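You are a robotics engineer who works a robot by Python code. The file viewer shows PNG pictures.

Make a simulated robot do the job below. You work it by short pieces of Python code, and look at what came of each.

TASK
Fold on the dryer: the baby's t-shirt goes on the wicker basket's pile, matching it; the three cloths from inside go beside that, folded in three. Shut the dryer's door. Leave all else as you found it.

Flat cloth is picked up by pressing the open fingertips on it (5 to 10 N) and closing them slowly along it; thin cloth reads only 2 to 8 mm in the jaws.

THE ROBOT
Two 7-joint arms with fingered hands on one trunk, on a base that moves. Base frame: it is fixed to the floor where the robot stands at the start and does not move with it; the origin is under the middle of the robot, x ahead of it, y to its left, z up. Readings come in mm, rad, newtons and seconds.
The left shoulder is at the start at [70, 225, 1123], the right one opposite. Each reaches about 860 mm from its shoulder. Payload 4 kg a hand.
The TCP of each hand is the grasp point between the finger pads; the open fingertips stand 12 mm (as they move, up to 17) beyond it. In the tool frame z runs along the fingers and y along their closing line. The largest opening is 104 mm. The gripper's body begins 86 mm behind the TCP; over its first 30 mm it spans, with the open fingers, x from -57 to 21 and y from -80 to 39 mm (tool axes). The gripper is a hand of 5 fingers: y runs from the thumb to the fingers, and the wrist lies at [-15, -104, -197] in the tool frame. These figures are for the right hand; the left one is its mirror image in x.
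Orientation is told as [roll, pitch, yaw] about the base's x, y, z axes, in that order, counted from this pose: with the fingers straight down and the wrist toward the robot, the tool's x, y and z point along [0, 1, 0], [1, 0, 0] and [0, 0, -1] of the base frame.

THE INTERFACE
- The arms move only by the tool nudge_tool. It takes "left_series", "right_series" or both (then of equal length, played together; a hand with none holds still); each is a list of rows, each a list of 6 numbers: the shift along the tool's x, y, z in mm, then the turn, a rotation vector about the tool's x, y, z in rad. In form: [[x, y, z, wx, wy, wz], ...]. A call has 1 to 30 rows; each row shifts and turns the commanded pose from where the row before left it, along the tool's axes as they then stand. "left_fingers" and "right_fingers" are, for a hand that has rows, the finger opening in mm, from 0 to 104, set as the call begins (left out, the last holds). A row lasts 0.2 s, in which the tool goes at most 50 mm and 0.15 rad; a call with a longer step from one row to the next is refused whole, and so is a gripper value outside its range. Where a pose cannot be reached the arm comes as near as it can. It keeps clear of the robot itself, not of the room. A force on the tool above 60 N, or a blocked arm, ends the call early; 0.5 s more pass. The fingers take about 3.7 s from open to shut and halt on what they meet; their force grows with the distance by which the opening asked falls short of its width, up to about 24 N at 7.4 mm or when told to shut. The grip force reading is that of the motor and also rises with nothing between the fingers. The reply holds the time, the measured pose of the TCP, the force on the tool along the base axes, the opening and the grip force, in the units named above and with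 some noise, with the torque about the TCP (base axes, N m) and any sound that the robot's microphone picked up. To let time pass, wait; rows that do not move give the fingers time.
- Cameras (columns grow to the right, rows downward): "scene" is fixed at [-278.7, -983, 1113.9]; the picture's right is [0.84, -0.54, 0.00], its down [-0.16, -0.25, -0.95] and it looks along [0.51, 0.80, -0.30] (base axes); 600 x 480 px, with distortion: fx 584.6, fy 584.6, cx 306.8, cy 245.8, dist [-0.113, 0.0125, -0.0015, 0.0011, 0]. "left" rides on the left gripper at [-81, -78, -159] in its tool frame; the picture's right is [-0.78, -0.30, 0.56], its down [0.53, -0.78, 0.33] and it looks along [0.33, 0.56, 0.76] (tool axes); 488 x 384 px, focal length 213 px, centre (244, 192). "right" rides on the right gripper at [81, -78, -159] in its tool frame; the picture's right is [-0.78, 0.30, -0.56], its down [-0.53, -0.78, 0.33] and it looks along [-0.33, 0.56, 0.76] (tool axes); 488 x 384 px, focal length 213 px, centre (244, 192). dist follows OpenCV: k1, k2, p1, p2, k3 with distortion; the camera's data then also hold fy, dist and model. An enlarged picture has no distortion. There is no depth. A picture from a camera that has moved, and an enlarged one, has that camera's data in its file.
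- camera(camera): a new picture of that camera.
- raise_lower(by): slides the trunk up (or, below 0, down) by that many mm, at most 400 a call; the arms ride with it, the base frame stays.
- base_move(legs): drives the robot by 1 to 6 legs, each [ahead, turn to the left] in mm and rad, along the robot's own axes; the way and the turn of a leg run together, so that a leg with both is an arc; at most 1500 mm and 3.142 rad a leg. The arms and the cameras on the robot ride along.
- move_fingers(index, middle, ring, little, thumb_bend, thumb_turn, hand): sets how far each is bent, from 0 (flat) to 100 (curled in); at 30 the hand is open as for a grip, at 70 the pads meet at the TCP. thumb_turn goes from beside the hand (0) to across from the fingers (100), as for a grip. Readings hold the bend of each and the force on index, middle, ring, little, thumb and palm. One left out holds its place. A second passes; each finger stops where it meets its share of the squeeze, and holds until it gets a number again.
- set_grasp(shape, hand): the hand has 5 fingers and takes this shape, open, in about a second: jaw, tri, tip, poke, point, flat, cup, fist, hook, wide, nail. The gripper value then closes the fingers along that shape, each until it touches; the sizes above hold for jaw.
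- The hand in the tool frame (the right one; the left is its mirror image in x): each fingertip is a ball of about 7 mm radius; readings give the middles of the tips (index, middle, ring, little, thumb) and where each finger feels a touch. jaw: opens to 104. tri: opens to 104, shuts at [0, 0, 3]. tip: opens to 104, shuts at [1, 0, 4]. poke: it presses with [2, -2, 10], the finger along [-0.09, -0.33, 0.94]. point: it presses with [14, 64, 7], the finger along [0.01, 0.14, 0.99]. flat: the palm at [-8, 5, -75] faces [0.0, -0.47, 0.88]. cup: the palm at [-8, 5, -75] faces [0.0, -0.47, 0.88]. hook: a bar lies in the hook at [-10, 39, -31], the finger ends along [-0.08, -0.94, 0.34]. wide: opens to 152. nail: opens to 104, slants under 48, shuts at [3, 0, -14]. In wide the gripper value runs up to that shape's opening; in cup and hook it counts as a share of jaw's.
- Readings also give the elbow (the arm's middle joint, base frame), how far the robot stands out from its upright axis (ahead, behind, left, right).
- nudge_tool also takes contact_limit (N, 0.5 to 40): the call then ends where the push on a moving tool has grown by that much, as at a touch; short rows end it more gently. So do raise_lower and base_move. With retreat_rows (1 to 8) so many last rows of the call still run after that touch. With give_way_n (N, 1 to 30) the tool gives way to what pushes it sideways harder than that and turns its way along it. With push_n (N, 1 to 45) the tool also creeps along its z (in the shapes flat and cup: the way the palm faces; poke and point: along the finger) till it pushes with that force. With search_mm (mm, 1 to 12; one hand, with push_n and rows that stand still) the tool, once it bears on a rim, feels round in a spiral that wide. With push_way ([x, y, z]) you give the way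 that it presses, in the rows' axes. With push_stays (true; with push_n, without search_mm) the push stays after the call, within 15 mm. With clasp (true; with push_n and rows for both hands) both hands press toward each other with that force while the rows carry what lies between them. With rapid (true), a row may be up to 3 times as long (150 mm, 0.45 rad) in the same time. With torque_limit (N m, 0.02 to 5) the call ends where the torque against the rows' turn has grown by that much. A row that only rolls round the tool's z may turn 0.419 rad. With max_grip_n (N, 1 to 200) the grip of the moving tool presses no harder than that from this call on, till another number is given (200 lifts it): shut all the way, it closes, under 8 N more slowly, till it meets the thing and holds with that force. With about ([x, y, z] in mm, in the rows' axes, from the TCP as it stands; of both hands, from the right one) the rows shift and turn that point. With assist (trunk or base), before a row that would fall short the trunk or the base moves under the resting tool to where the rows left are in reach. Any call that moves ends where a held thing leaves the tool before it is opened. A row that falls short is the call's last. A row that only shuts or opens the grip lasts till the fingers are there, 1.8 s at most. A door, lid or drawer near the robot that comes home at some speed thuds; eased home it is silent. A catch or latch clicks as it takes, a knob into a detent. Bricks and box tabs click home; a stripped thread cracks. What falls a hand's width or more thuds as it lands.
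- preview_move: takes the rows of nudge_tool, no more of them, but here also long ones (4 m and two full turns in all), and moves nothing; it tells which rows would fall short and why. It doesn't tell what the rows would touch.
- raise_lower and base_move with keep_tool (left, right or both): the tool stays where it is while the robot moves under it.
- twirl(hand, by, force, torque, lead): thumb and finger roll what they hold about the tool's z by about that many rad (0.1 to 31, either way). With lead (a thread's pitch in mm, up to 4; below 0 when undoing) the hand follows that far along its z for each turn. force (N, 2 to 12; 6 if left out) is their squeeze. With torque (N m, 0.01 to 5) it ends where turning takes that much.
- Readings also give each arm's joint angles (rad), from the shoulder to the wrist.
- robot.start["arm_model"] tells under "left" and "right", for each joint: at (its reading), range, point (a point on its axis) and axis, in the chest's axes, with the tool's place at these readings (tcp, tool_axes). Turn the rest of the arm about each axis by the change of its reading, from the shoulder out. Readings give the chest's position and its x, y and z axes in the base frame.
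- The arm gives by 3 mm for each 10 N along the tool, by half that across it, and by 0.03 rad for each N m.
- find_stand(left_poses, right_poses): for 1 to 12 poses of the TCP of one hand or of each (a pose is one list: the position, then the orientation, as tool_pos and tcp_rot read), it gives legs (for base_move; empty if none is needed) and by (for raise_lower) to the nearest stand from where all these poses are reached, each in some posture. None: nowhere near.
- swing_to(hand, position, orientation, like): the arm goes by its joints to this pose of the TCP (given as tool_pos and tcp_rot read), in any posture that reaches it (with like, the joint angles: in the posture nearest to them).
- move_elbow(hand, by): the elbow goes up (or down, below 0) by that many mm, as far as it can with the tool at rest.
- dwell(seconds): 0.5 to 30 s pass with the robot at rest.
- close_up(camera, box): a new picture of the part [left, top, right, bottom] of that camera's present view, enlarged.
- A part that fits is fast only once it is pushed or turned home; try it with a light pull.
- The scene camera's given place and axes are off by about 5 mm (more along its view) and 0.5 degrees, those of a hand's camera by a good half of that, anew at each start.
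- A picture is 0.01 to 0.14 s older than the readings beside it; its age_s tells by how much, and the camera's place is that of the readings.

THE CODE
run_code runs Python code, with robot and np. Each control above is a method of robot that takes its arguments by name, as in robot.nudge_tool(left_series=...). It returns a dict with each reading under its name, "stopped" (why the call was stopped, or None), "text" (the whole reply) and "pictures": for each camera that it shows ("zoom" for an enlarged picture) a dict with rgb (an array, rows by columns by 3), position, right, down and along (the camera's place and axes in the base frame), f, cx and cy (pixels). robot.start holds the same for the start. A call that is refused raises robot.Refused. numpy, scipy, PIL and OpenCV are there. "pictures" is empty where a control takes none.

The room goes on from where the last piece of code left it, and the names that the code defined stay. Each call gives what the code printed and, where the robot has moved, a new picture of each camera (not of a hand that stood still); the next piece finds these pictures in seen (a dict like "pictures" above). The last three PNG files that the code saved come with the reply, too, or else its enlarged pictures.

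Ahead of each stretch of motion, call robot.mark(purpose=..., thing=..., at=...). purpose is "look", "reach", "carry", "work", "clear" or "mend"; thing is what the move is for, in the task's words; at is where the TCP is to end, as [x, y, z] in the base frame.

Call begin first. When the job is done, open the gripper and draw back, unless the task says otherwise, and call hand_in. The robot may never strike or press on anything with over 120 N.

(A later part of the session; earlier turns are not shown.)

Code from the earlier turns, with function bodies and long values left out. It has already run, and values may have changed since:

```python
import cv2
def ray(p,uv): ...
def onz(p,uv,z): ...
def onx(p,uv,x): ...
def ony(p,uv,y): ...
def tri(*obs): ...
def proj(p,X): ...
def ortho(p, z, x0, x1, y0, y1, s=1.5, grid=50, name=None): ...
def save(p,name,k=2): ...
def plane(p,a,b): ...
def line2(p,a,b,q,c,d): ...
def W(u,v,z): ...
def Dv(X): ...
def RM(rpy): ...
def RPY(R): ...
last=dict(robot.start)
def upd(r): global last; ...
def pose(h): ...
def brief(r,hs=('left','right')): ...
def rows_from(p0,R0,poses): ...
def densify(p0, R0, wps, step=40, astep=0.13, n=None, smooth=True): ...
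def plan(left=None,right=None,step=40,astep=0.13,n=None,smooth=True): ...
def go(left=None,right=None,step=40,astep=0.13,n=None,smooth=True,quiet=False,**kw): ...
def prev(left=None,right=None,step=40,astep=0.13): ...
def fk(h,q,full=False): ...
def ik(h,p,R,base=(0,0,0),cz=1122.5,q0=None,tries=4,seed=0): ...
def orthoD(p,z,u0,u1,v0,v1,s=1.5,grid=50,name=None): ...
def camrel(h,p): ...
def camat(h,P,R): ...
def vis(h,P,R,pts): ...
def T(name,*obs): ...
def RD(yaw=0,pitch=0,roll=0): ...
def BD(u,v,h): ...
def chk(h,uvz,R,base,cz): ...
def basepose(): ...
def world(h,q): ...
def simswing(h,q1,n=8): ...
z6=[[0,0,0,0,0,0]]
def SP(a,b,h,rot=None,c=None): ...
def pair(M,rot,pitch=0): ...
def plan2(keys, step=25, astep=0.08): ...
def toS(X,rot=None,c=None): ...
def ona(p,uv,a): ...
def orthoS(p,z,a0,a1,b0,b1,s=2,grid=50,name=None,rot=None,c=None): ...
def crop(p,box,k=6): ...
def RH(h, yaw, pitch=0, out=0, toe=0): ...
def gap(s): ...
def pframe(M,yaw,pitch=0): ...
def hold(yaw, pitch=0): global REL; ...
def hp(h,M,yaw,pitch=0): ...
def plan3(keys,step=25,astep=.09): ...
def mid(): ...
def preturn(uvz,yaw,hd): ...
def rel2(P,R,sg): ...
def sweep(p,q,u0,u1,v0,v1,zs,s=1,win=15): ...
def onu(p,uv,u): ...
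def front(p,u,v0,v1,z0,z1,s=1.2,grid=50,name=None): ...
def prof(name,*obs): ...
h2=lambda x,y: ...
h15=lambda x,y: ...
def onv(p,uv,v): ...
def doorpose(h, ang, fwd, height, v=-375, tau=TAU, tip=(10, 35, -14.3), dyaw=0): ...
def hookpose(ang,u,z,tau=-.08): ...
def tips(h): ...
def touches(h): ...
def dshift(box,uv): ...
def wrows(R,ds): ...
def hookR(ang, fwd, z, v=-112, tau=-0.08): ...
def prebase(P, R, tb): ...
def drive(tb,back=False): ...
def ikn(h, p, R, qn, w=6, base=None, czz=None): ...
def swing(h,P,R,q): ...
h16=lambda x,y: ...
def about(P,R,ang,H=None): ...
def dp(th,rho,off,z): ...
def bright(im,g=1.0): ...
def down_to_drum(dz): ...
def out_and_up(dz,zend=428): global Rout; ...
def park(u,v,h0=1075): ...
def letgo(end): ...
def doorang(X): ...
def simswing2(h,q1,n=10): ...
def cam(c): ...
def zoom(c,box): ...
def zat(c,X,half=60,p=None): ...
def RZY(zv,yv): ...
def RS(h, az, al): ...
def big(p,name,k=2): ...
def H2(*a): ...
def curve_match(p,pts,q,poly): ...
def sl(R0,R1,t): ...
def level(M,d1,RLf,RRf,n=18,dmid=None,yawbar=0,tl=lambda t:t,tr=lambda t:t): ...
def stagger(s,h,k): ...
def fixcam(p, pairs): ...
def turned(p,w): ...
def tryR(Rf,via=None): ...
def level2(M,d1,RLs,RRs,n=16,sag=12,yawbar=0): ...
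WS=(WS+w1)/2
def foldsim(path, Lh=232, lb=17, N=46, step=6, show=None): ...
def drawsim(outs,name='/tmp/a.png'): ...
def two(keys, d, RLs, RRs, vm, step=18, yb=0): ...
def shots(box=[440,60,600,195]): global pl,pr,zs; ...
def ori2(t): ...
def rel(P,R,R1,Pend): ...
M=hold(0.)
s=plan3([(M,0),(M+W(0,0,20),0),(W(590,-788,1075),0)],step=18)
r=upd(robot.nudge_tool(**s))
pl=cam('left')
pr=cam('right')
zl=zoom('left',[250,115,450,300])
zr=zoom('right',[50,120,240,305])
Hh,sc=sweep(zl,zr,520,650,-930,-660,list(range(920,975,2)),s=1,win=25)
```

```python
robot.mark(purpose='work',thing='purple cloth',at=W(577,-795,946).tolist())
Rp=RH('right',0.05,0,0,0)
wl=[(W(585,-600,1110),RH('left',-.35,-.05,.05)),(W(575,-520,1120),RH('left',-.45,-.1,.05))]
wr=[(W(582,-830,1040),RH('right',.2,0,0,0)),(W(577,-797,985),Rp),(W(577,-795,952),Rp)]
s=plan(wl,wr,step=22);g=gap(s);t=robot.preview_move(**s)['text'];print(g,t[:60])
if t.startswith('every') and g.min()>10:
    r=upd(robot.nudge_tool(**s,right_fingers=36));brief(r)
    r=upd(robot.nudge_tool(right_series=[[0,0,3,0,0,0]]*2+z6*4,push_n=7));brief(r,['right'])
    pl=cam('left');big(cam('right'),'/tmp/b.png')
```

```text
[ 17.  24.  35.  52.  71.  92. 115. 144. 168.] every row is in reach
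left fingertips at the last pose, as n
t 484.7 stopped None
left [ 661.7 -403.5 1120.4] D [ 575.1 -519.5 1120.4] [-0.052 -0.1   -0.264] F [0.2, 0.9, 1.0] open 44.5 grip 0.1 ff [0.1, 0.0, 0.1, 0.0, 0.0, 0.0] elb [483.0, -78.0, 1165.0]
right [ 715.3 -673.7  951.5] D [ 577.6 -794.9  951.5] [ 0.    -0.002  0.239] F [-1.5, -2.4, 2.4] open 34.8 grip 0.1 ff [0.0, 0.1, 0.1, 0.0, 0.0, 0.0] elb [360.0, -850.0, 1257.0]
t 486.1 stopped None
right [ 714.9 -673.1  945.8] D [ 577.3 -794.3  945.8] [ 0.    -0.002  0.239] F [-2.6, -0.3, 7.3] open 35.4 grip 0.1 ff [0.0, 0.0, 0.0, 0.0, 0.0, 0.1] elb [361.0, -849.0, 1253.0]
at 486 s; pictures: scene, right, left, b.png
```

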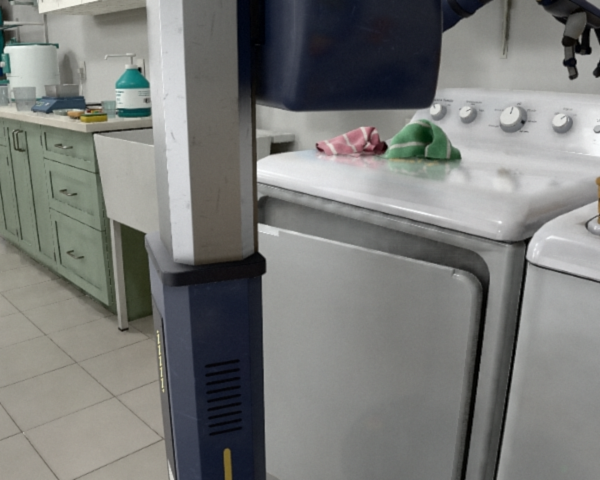

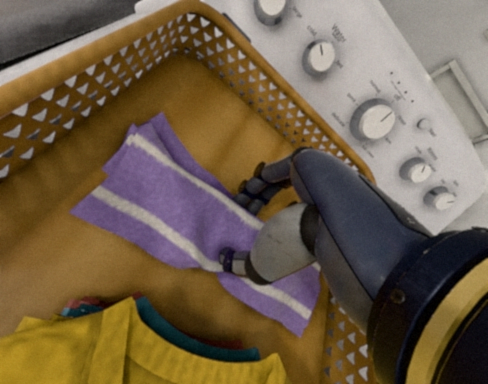

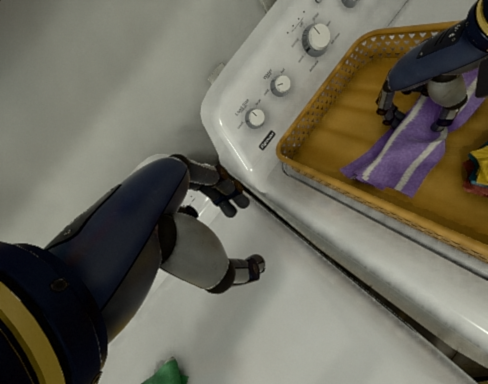

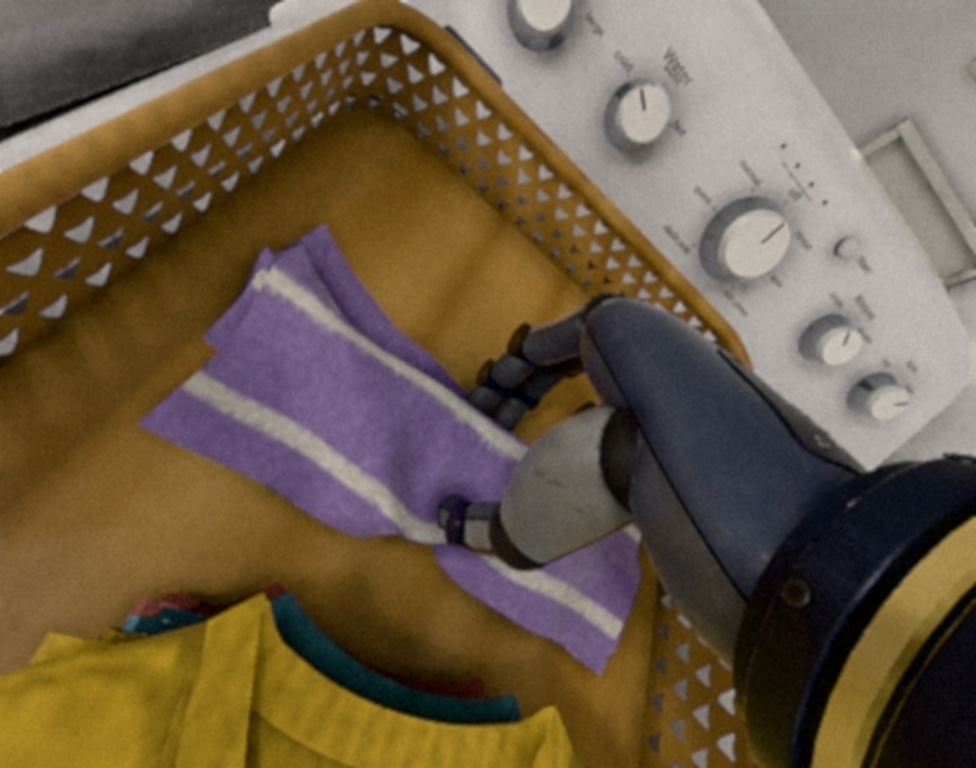

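```python
r=upd(robot.nudge_tool(right_series=z6*3+[[0,0,-3,0,0,0]],right_fingers=52))
robot.mark(purpose='clear',thing='purple cloth',at=W(560,-770,1100).tolist())
r=go(right=[(W(577,-795,985),Rp),(W(560,-770,1100),RH('right',.05,-.1,.1))],step=25)
pr=cam('right');orthoD(pr,940,480,700,-950,-630,s=3,grid=20,name='/tmp/b.png');pl=cam('left');orthoD(pl,940,480,700,-950,-630,s=3,grid=20,name='/tmp/a.png');
```

```text
t 490.3 stopped None
right [ 692.5 -652.9 1100.7] D [ 559.  -770.3 1100.7] [ 0.094 -0.103  0.232] F [-0.7, -0.4, 2.8] open 51.3 grip 0.1 ff [0.1, 0.1, 0.0, 0.0, 0.0, 0.0] elb [321.0, -882.0, 1317.0]
at 490 s; pictures: scene, right, b.png, a.png
```

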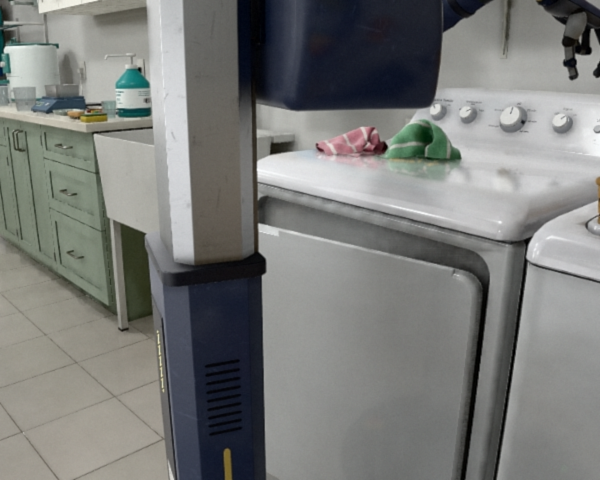

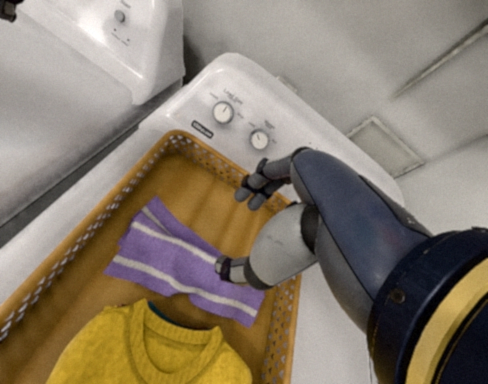

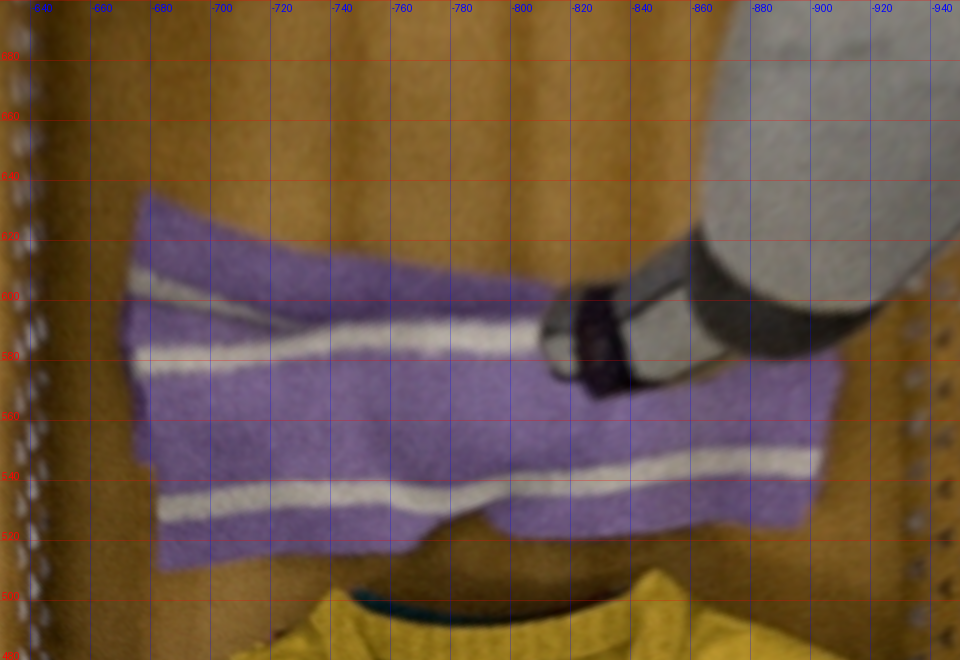

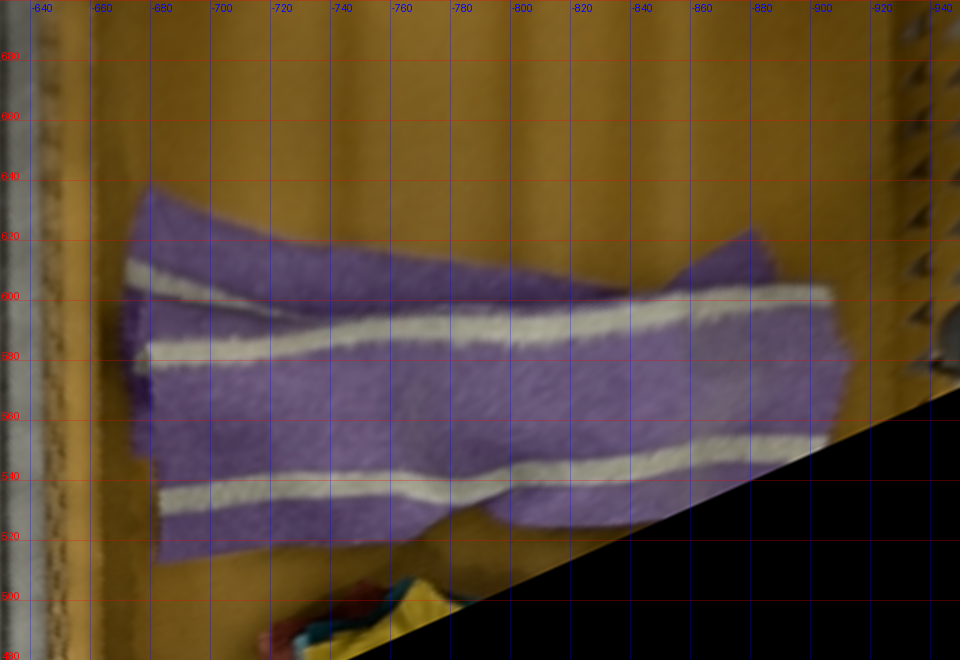

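```python
zl=zoom('left',[325,60,488,215]);zr=zoom('right',[90,185,280,335]);big(zl,'/tmp/a.png');big(zr,'/tmp/b.png')
```

```text
at 490 s; pictures: a.png, b.png
```

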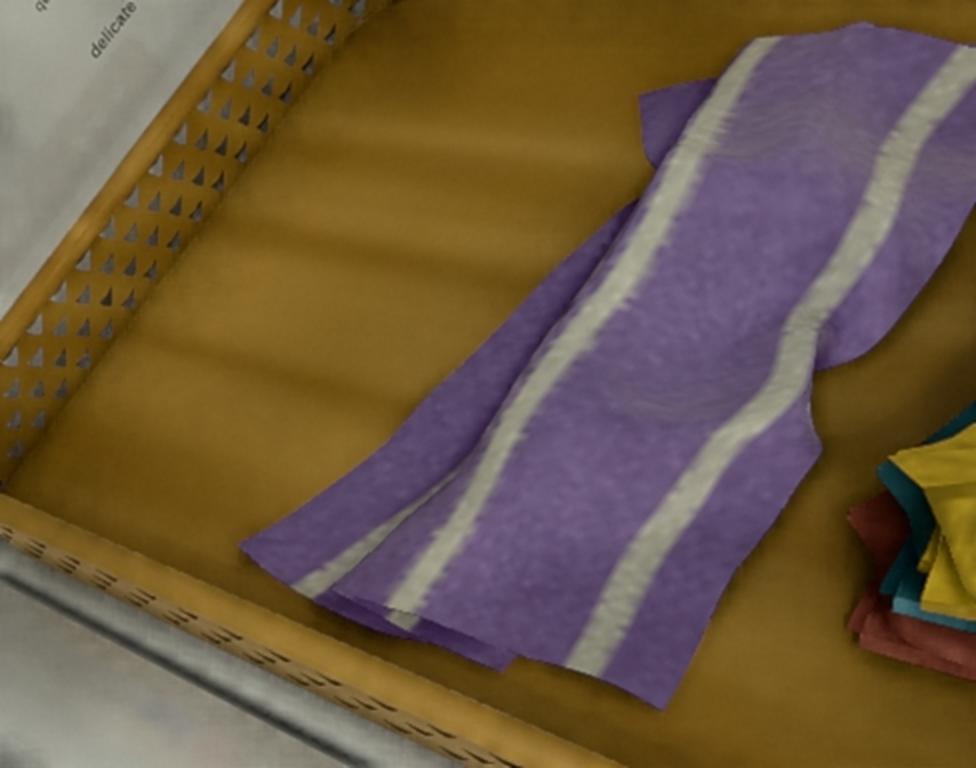

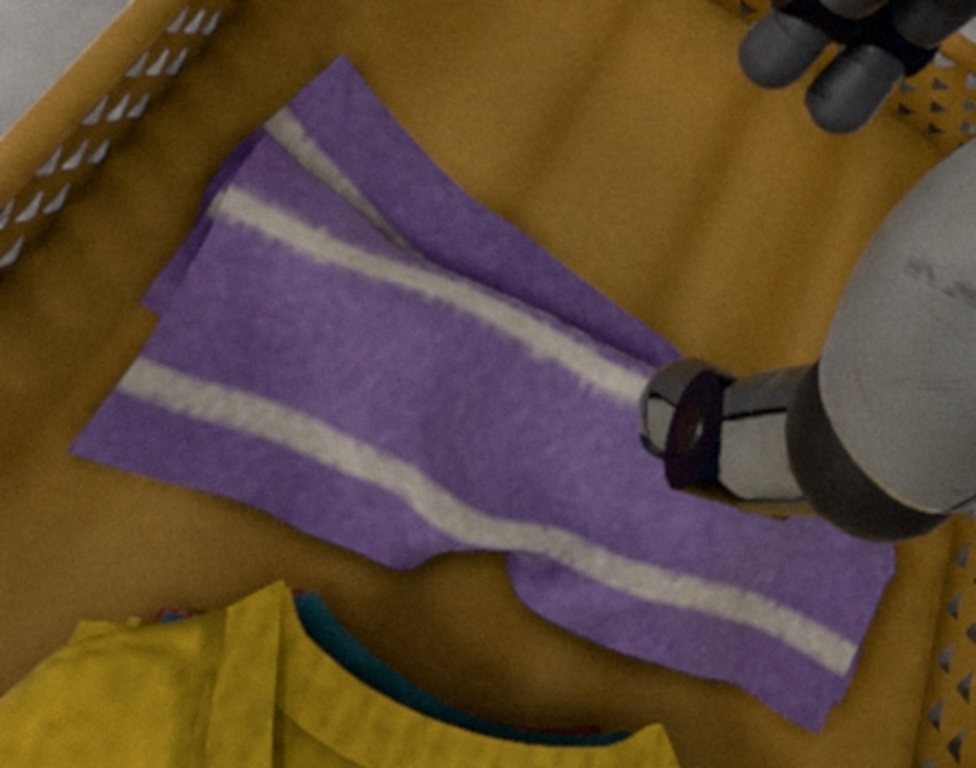

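```python
robot.mark(purpose='mend',thing='purple cloth',at=W(529,-697,945).tolist())
RLm=RH('left',0,0.08,0,.4)
wl=[(W(545,-640,1080),RH('left',-.05,0,0,.4)),(W(531,-695,1020),RLm),(W(529,-697,965),RLm)]
wr=[(W(600,-880,1110),RH('right',.3,0,.1)),(W(610,-900,1100),RH('right',.45,0,.15))]
s=plan(wl,wr,step=22);g=gap(s);t=robot.preview_move(**s)['text'];print(g,t[:160])
if t.startswith('every') and g.min()>10:
    r=upd(robot.nudge_tool(**s,left_fingers=27));brief(r);print(tips('left')[[0,1,4]])
    pl=cam('left');pr=cam('right')
    zl=zoom('left',[170,150,370,330]);im=zl['rgb'].copy()
    for t in tips('left')[[0,1,4]]:
        x,y=np.array(proj(zl,W(t[0],t[1],934))).ravel()[:2]; cv2.circle(im,(int(x),int(y)),3,(255,0,0),-1)
    big({'rgb':im},'/tmp/a.png');big(pr,'/tmp/b.png')
```

```text
[ 90.  82.  74.  68.  62.  59.  59.  63.  70.  79.  97. 121. 146.] right hand would fall short: row 13 (row 13: the arm is stretched; short by 5.0 mm and 0.035 rad; no clear posture reaches the last pose from here; it does with
at 490 s; pictures: scene
```

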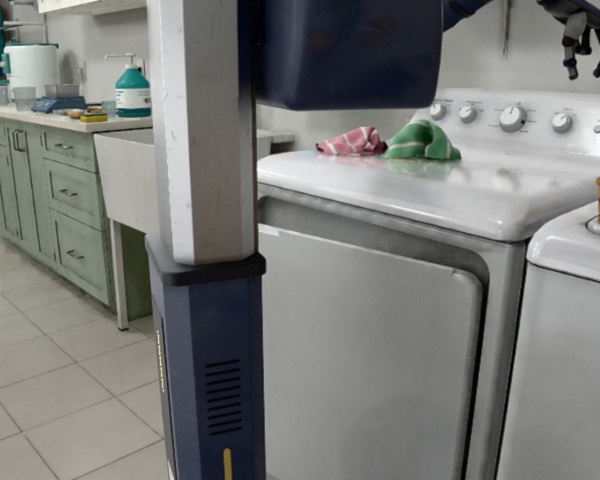

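```python
wr=[(W(570,-870,1110),RH('right',.3,-.05,.1)),(W(575,-885,1100),RH('right',.45,-.05,.1))]
s=plan(wl,wr,step=22);g=gap(s);t=robot.preview_move(**s)['text'];print(g,t[:160])
def aim(h,zz,box=[170,150,370,330],name='/tmp/a.png'):
    z=zoom(h,box if h=='left' else [488-box[2],box[1],488-box[0],box[3]]);im=z['rgb'].copy()
    for t in tips(h)[[0,1,4]]:
        x,y=np.array(proj(z,W(t[0],t[1],zz))).ravel()[:2]; cv2.circle(im,(int(x),int(y)),3,(255,0,0),-1)
    big({'rgb':im},name);return z
if t.startswith('every') and g.min()>10:
    r=upd(robot.nudge_tool(**s,left_fingers=27));brief(r);print(tips('left')[[0,1,4]])
    zl=aim('left',934);pr=cam('right');big(pr,'/tmp/b.png')
```

```text
[ 89.  80.  71.  63.  55.  49.  47.  49.  53.  61.  76.  95. 115.] every row is in reach
left fingertips at the last pose, as now bent (base frame): [[676.0, -601.0, 958.0], [679.0, -585.0, 958.0], [652.0, -562.0, 1020.0], [654
t 493.5 stopped None
left [ 650.1 -586.5  964.2] D [ 529.7 -697.1  964.2] [ 0.004  0.084 -0.211] F [-1.0, 1.8, 2.2] open 27.4 grip 0.1 ff [0.1, 0.1, 0.0, 0.0, 0.0, 0.1] elb [484.0, -258.0, 1124.0]
right [ 730.  -762.4 1097.9] D [ 575.5 -884.8 1097.9] [ 0.105 -0.052  0.644] F [-1.5, -0.4, 2.9] open 51.3 grip 0.0 ff [0.0, 0.0, 0.0, 0.0, 0.1, 0.0] elb [349.0, -862.0, 1274.0]
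[[ 544.2 -713.1  958.2]
 [ 553.  -696.7  958.9]
 [ 510.8 -688.9  963.4]]
at 494 s; pictures: scene, right, left, a.png, b.png
```

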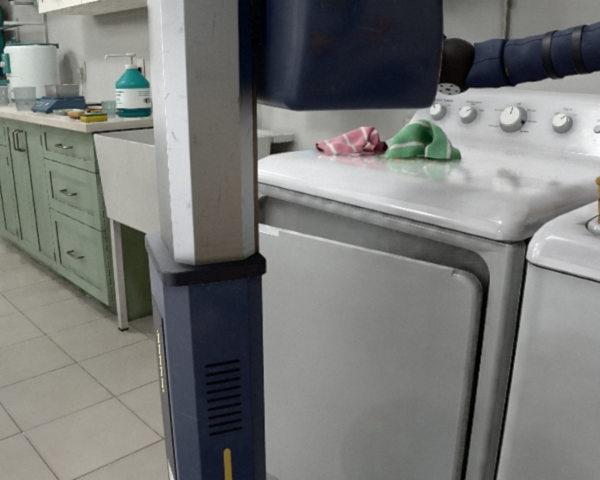

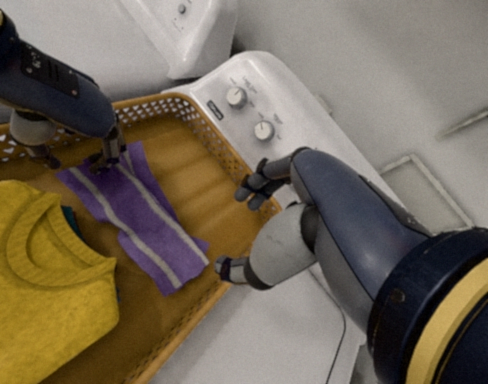

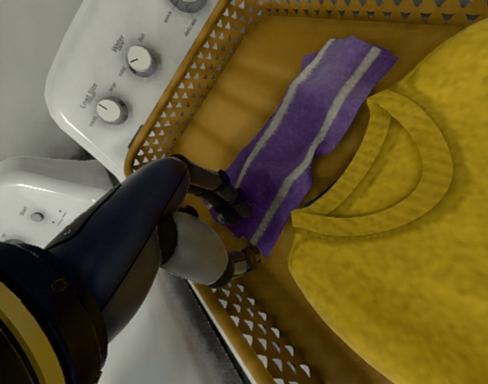

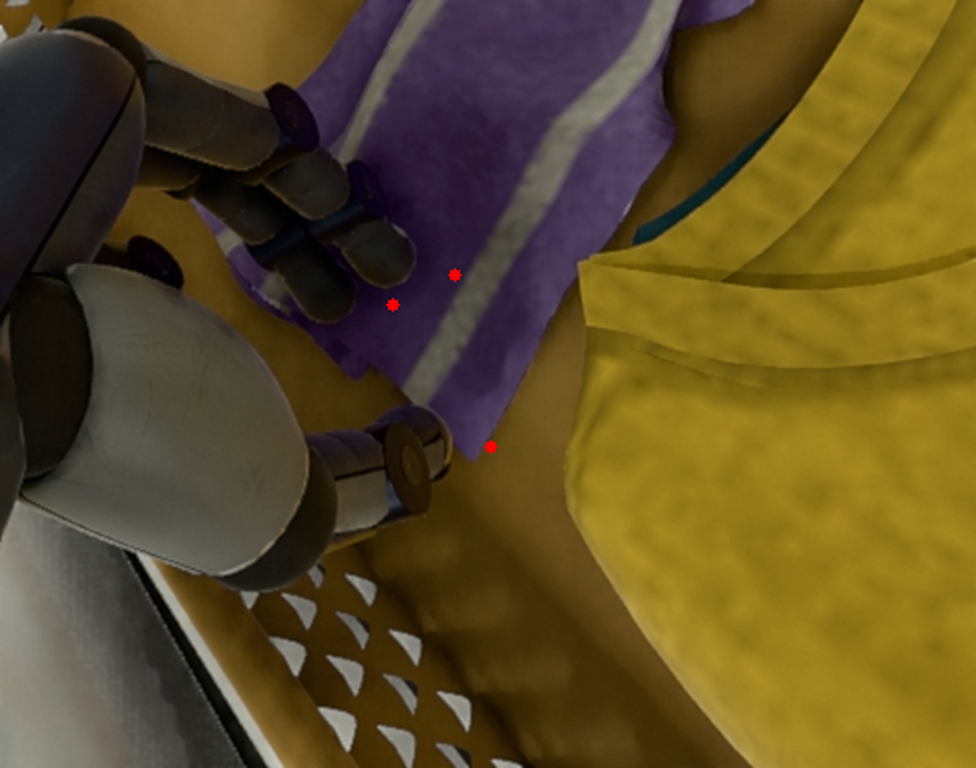

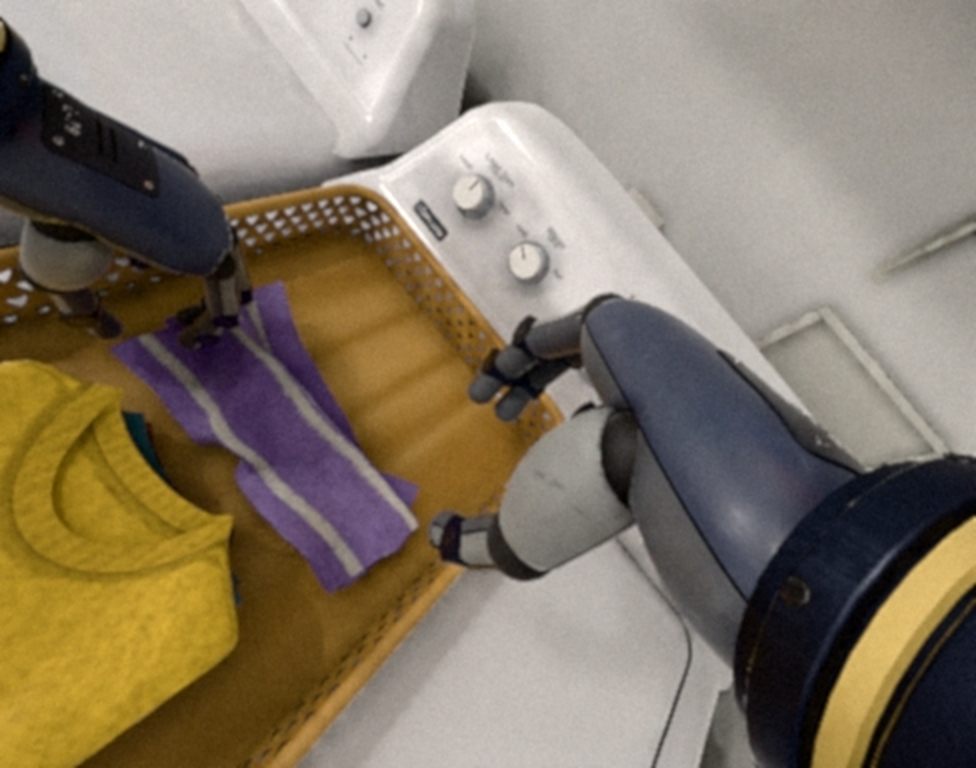

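```python
RLm=RH('left',0,-.02,0,.4)
r=go(left=[(W(529,-696,951),RLm)],step=8,quiet=True)
r=upd(robot.nudge_tool(left_series=[[0,0,2,0,0,0]]*2+z6*6,push_n=9));brief(r,['left'])
r=upd(robot.nudge_tool(left_series=z6*7,push_n=9,left_fingers=0));brief(r,['left']);print(last['left_fingertips'])
r=go(left=[(W(531,-697,958),RLm),(W(545,-700,985),RLm)],step=12)
zl=zoom('left',[170,100,420,330]);big(zl,'/tmp/a.png');zr=zoom('right',[30,130,240,310]);big(zr,'/tmp/b.png')
```

```text
t 496.4 stopped None
left [ 649.  -585.7  944.8] D [ 528.8 -696.1  944.8] [-0.005 -0.026 -0.213] F [1.1, 1.6, 8.6] open 26.7 grip 0.1 ff [0.0, 0.0, 0.0, 0.0, 1.3, 0.0] elb [478.0, -245.0, 1106.0]
t 499.6 stopped None
left [ 648.8 -585.7  945.1] D [ 528.6 -696.1  945.1] [-0.004 -0.028 -0.213] F [-0.5, 1.9, 8.7] open 0.0 grip 13.9 ff [0.1, 0.0, 0.1, 0.0, 0.3, 0.0] elb [478.0, -245.9, 1106.0]
[[-10.4, 2.0, 4.0], [7.4, 3.5, 2.9], [24.7, -4.6, -64.7], [37.4, -5.6, -69.7], [0.2, -8.9, 3.4]]
t 500.8 stopped None
left [ 666.1 -586.4  981.3] D [ 545.5 -700.   981.3] [ 0.002 -0.014 -0.213] F [-1.1, 0.9, 0.2] open 0.0 grip 14.5 ff [0.0, 0.0, 0.0, 0.1, 0.1, 0.0] elb [486.0, -252.0, 1126.0]
at 501 s; pictures: scene, left, a.png, b.png
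```

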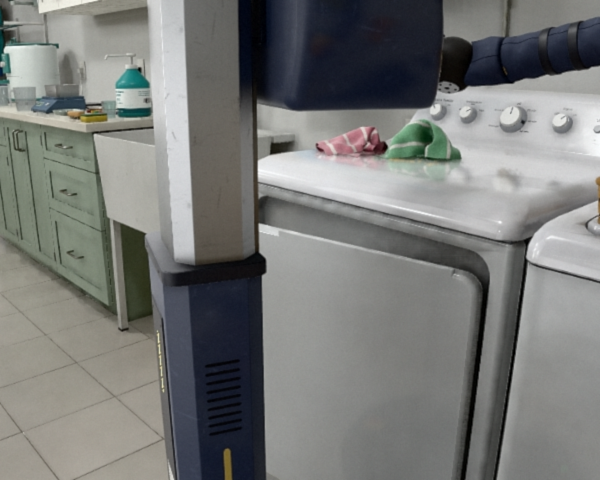

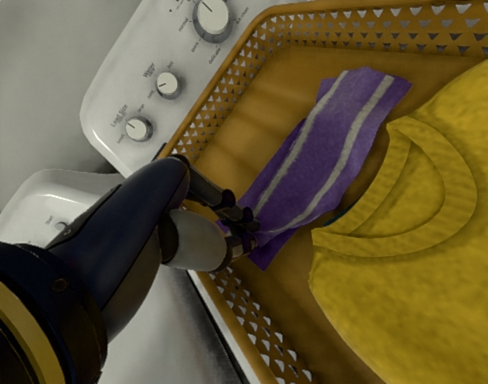

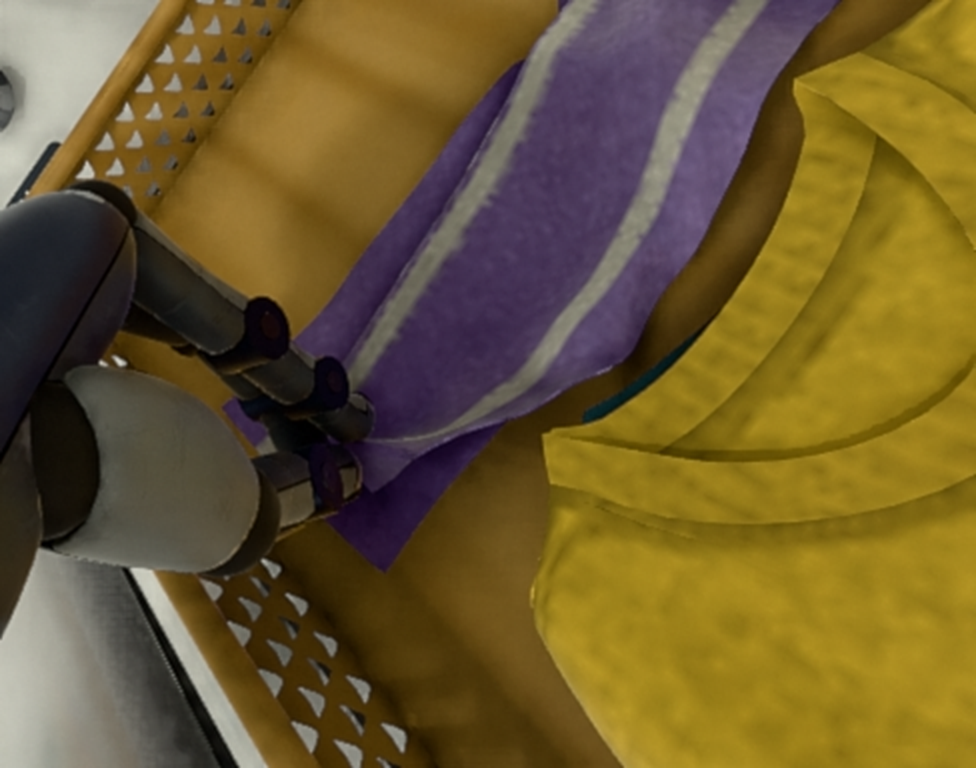

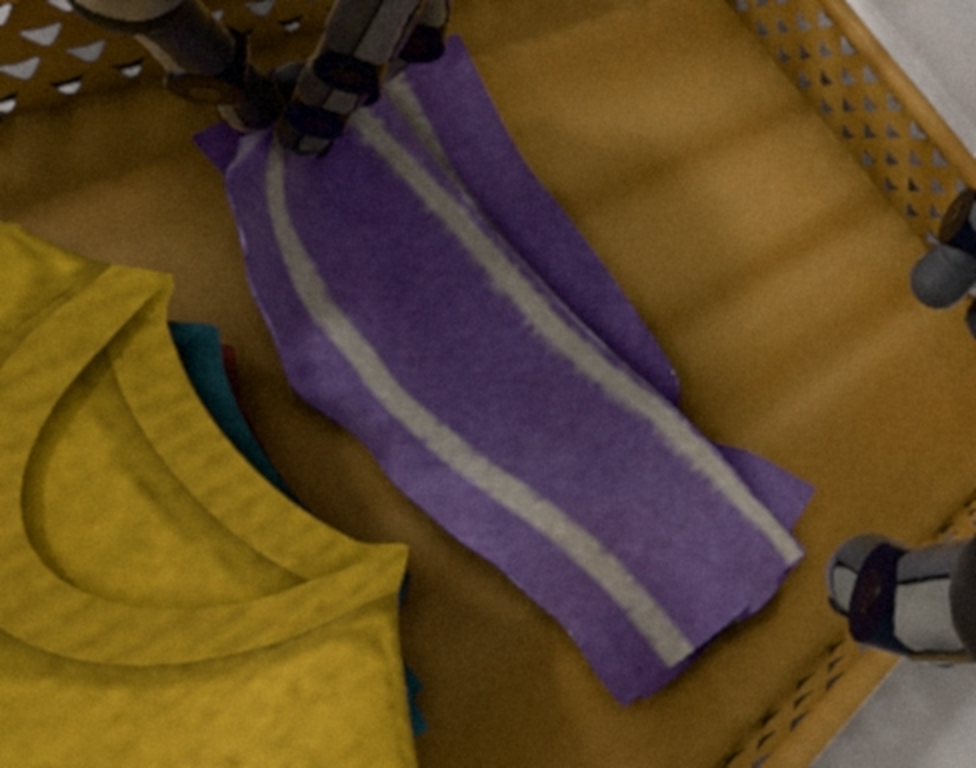

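```python
T('fold1 L',(zl,H2(385,571)),(zr,H2(192,135)));T('far L',(zl,H2(222,408)),(zr,H2(457,35)))
print([Dv(onz(zl,H2(*q),937)).round() for q in[(385,571),(440,500),(500,428)]])
print([Dv(onz(zr,H2(*q),935)).round() for q in[(457,35),(530,180),(678,375),(813,490),(803,553),(628,704),(520,585)]])
pr=cam('right');orthoD(pr,938,480,700,-950,-630,s=3,grid=20,name='/tmp/b.png');
```

```text
fold1 L D [ 527.5 -674.6  941.8] [0.4, 0.4]
far L D [ 619.6 -667.1  940.7] [0.3, 0.3]
[array([ 529., -673.,  937.]), array([ 530., -701.,  937.]), array([ 529., -729.,  937.])]
[array([ 622., -664.,  935.]), array([ 609., -730.,  935.]), array([ 608., -823.,  935.]), array([ 621., -888.,  935.]), array([ 603., -903.,  935.]), array([ 529., -901.,  935.]), array([ 525., -850.,  935.])]
at 501 s; pictures: b.png
```

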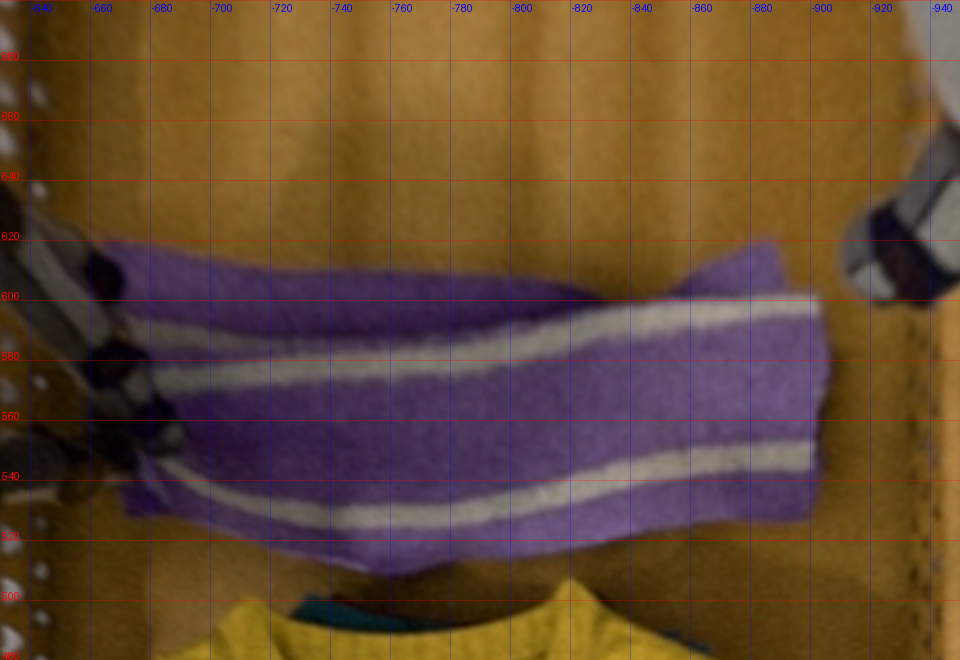

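```python
RLn=RH('left',0,-.35,0,.35)
wl=[(W(585,-712,1012),RLm),(W(609,-712,1003),RLm),(W(592,-701,983),RH('left',0,-.15,0,.4)),(W(565,-693,964),RLn),(W(551,-691,957),RLn)]
s=plan(wl,[pose('right')],step=12,astep=.07);g=gap(s);t=robot.preview_move(left_series=s['left_series'])['text'];print(g.min(),t[:60])
if t.startswith('every') and g.min()>10:
    r=upd(robot.nudge_tool(left_series=s['left_series']));brief(r,['left'])
    zl=zoom('left',[170,100,420,330]);big(zl,'/tmp/a.png');pr=cam('right');orthoD(pr,938,480,700,-950,-630,s=3,grid=20,name='/tmp/b.png')
```

```text
82.0 every row is in reach
left fingertips at the last pose, as n
t 504.2 stopped None
left [ 669.7 -576.2  956.4] D [ 550.9 -690.7  956.4] [ 0.    -0.347 -0.164] F [0.3, 2.2, 3.0] open 0.0 grip 14.4 ff [0.0, 0.1, 0.0, 0.0, 0.0, 0.0] elb [474.0, -226.0, 1092.0]
at 504 s; pictures: scene, left, a.png, b.png
```

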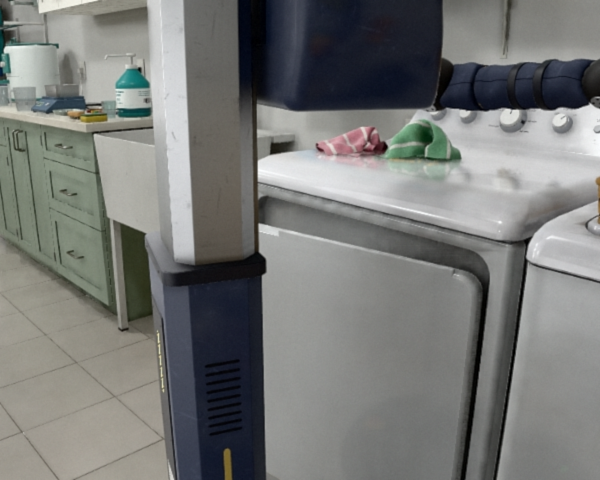

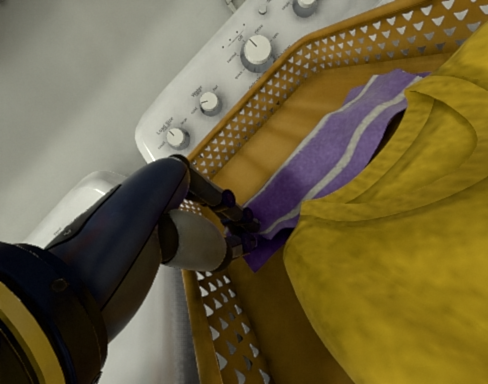

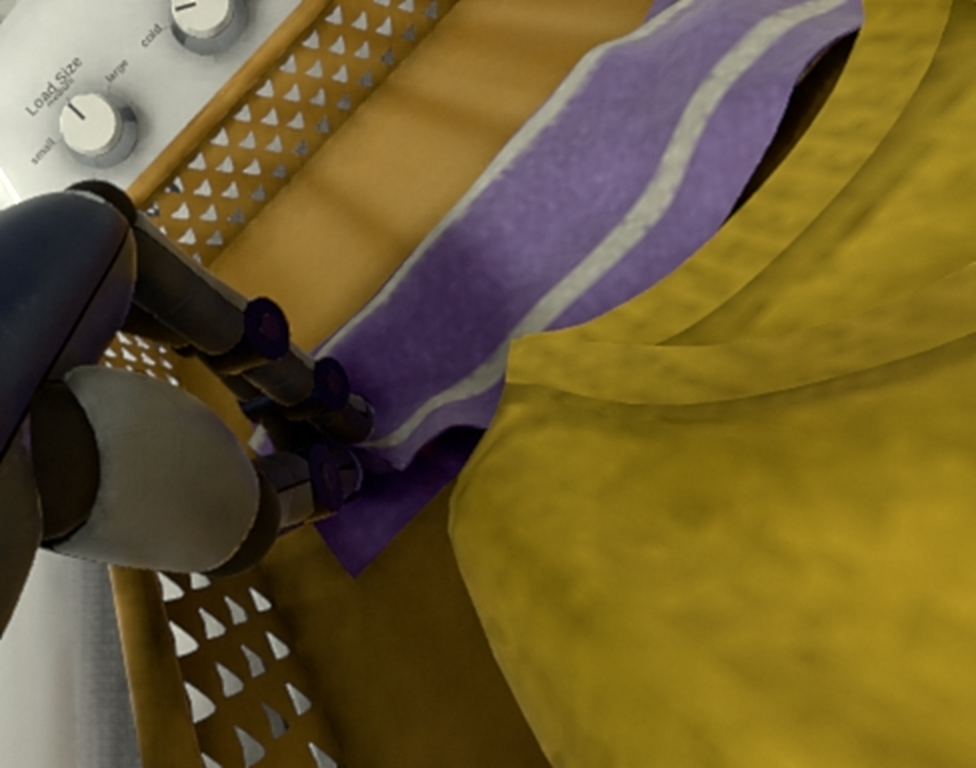

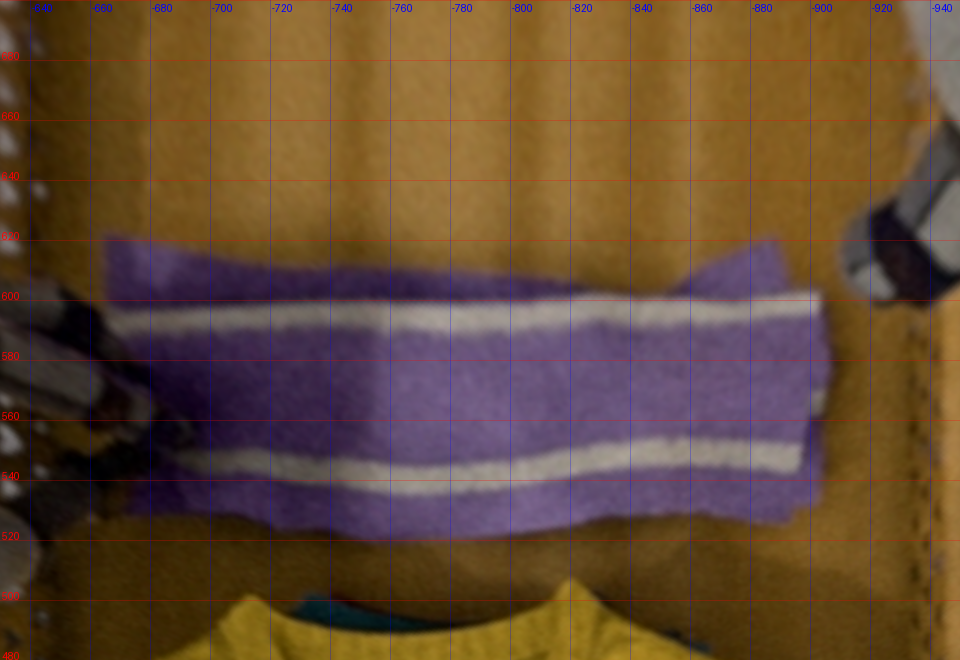

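```python
robot.mark(purpose='clear',thing='purple cloth',at=W(560,-560,1110).tolist())
P,R=pose('left');R1=RH('left',-.45,-.1,.05)
ps=[(P+W(0,0,0),R),(P+W(-1,0,1),R),(P+W(-2,0,4),R),(P+W(-3,1,10),R),(P+W(-5,2,22),R),(P+W(-6,4,42),R),(P+W(-5,12,70),R),(P+W(-2,35,100),sl(R,R1,.25)),(P+W(2,65,125),sl(R,R1,.5)),(P+W(6,98,143),sl(R,R1,.75)),(P+W(9,130,153),R1)]
r=upd(robot.nudge_tool(left_series=rows_from(P,R,ps),left_fingers=30));brief(r,['left'])
pr=cam('right');orthoD(pr,938,480,700,-950,-630,s=3,grid=20,name='/tmp/b.png');zl=zoom('left',[288,60,488,260]);big(zl,'/tmp/a.png')
```

```text
t 508.2 stopped None
left [ 654.4 -446.  1108.4] D [ 560.1 -559.9 1108.4] [-0.052 -0.103 -0.262] F [-1.5, 0.7, 1.5] open 31.9 grip 0.1 ff [0.1, 0.1, 0.0, 0.0, 0.0, 0.0] elb [493.0, -113.0, 1159.0]
at 508 s; pictures: scene, left, b.png, a.png
```

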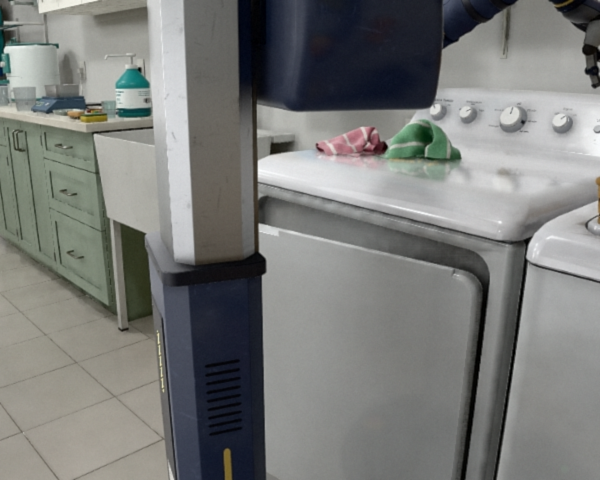

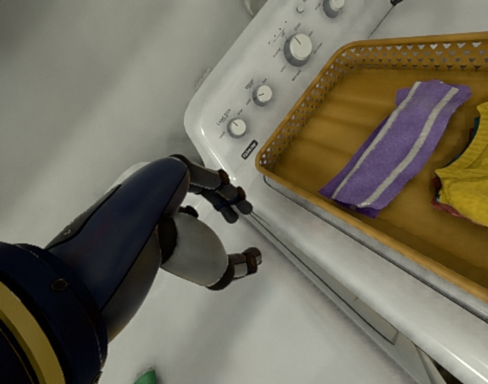

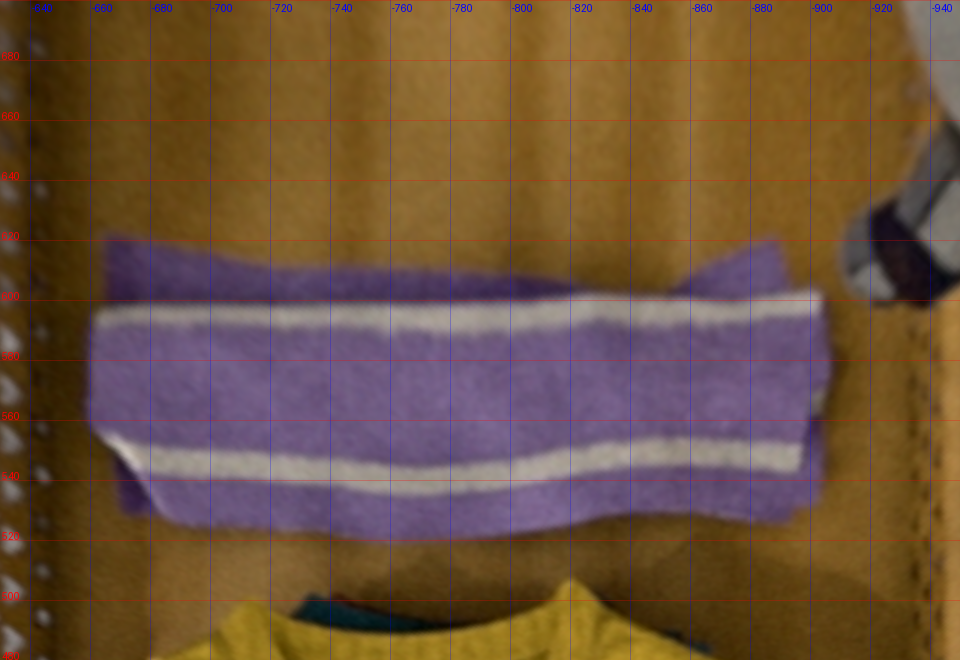

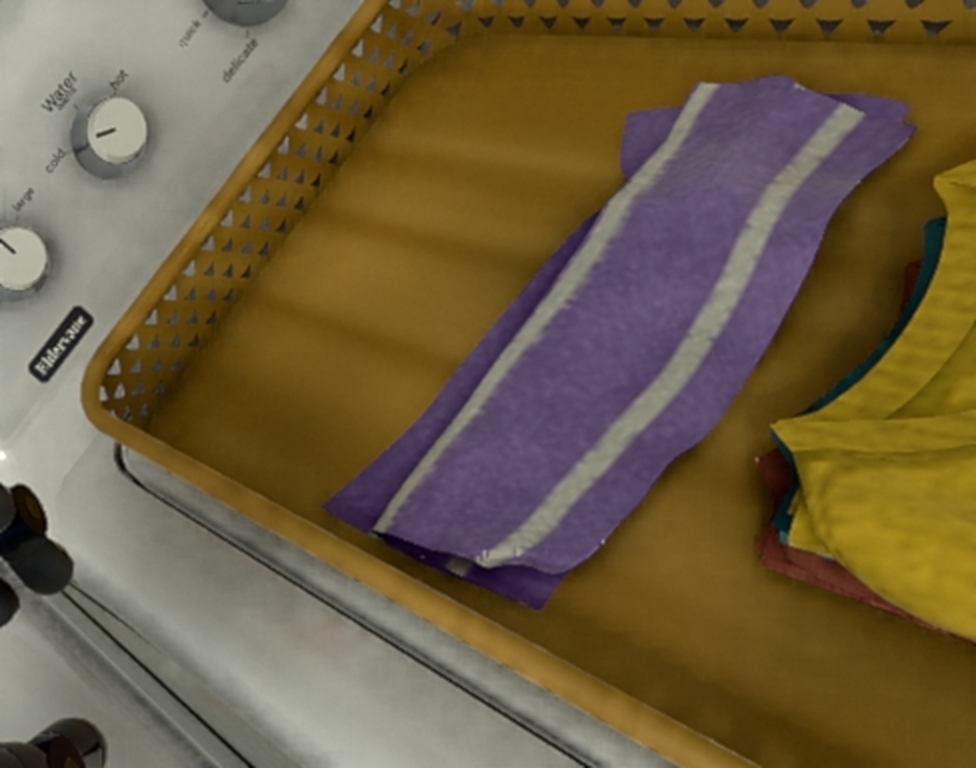

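```python
robot.mark(purpose='reach',thing='green cloth',at=W(555,-100,940).tolist())
r=upd(robot.base_move(legs=[[0,0.5]]));brief(r);print(basepose())
pl=cam('left');pr=cam('right');big(pl,'/tmp/a.png');big(pr,'/tmp/b.png')
zs=turned(zoom('scene',[375,105,475,175]),WS);big(zs,'/tmp/c.png',2)
```

```text
t 510.1 stopped None
left [ 607.2 -174.  1108.7] D [ 564.3 -283.9 1108.7] [-0.052 -0.103  0.223] F [1.1, 2.7, 1.5] open 31.9 grip 0.1 ff [0.0, 0.1, 0.1, 0.0, 0.0, 0.1] elb [309.0, 46.0, 1159.0]
right [ 822.3 -418.2 1097.9] D [ 730.2 -563.8 1097.9] [ 0.105 -0.052  1.128] F [0.4, -0.8, 0.7] open 51.3 grip 0.1 ff [0.1, 0.0, 0.0, 0.0, 0.0, 0.0] elb [531.0, -682.0, 1273.0]
[   2.222 -409.96     0.109]
at 510 s; pictures: scene, right, left, a.png, b.png, c.png
```

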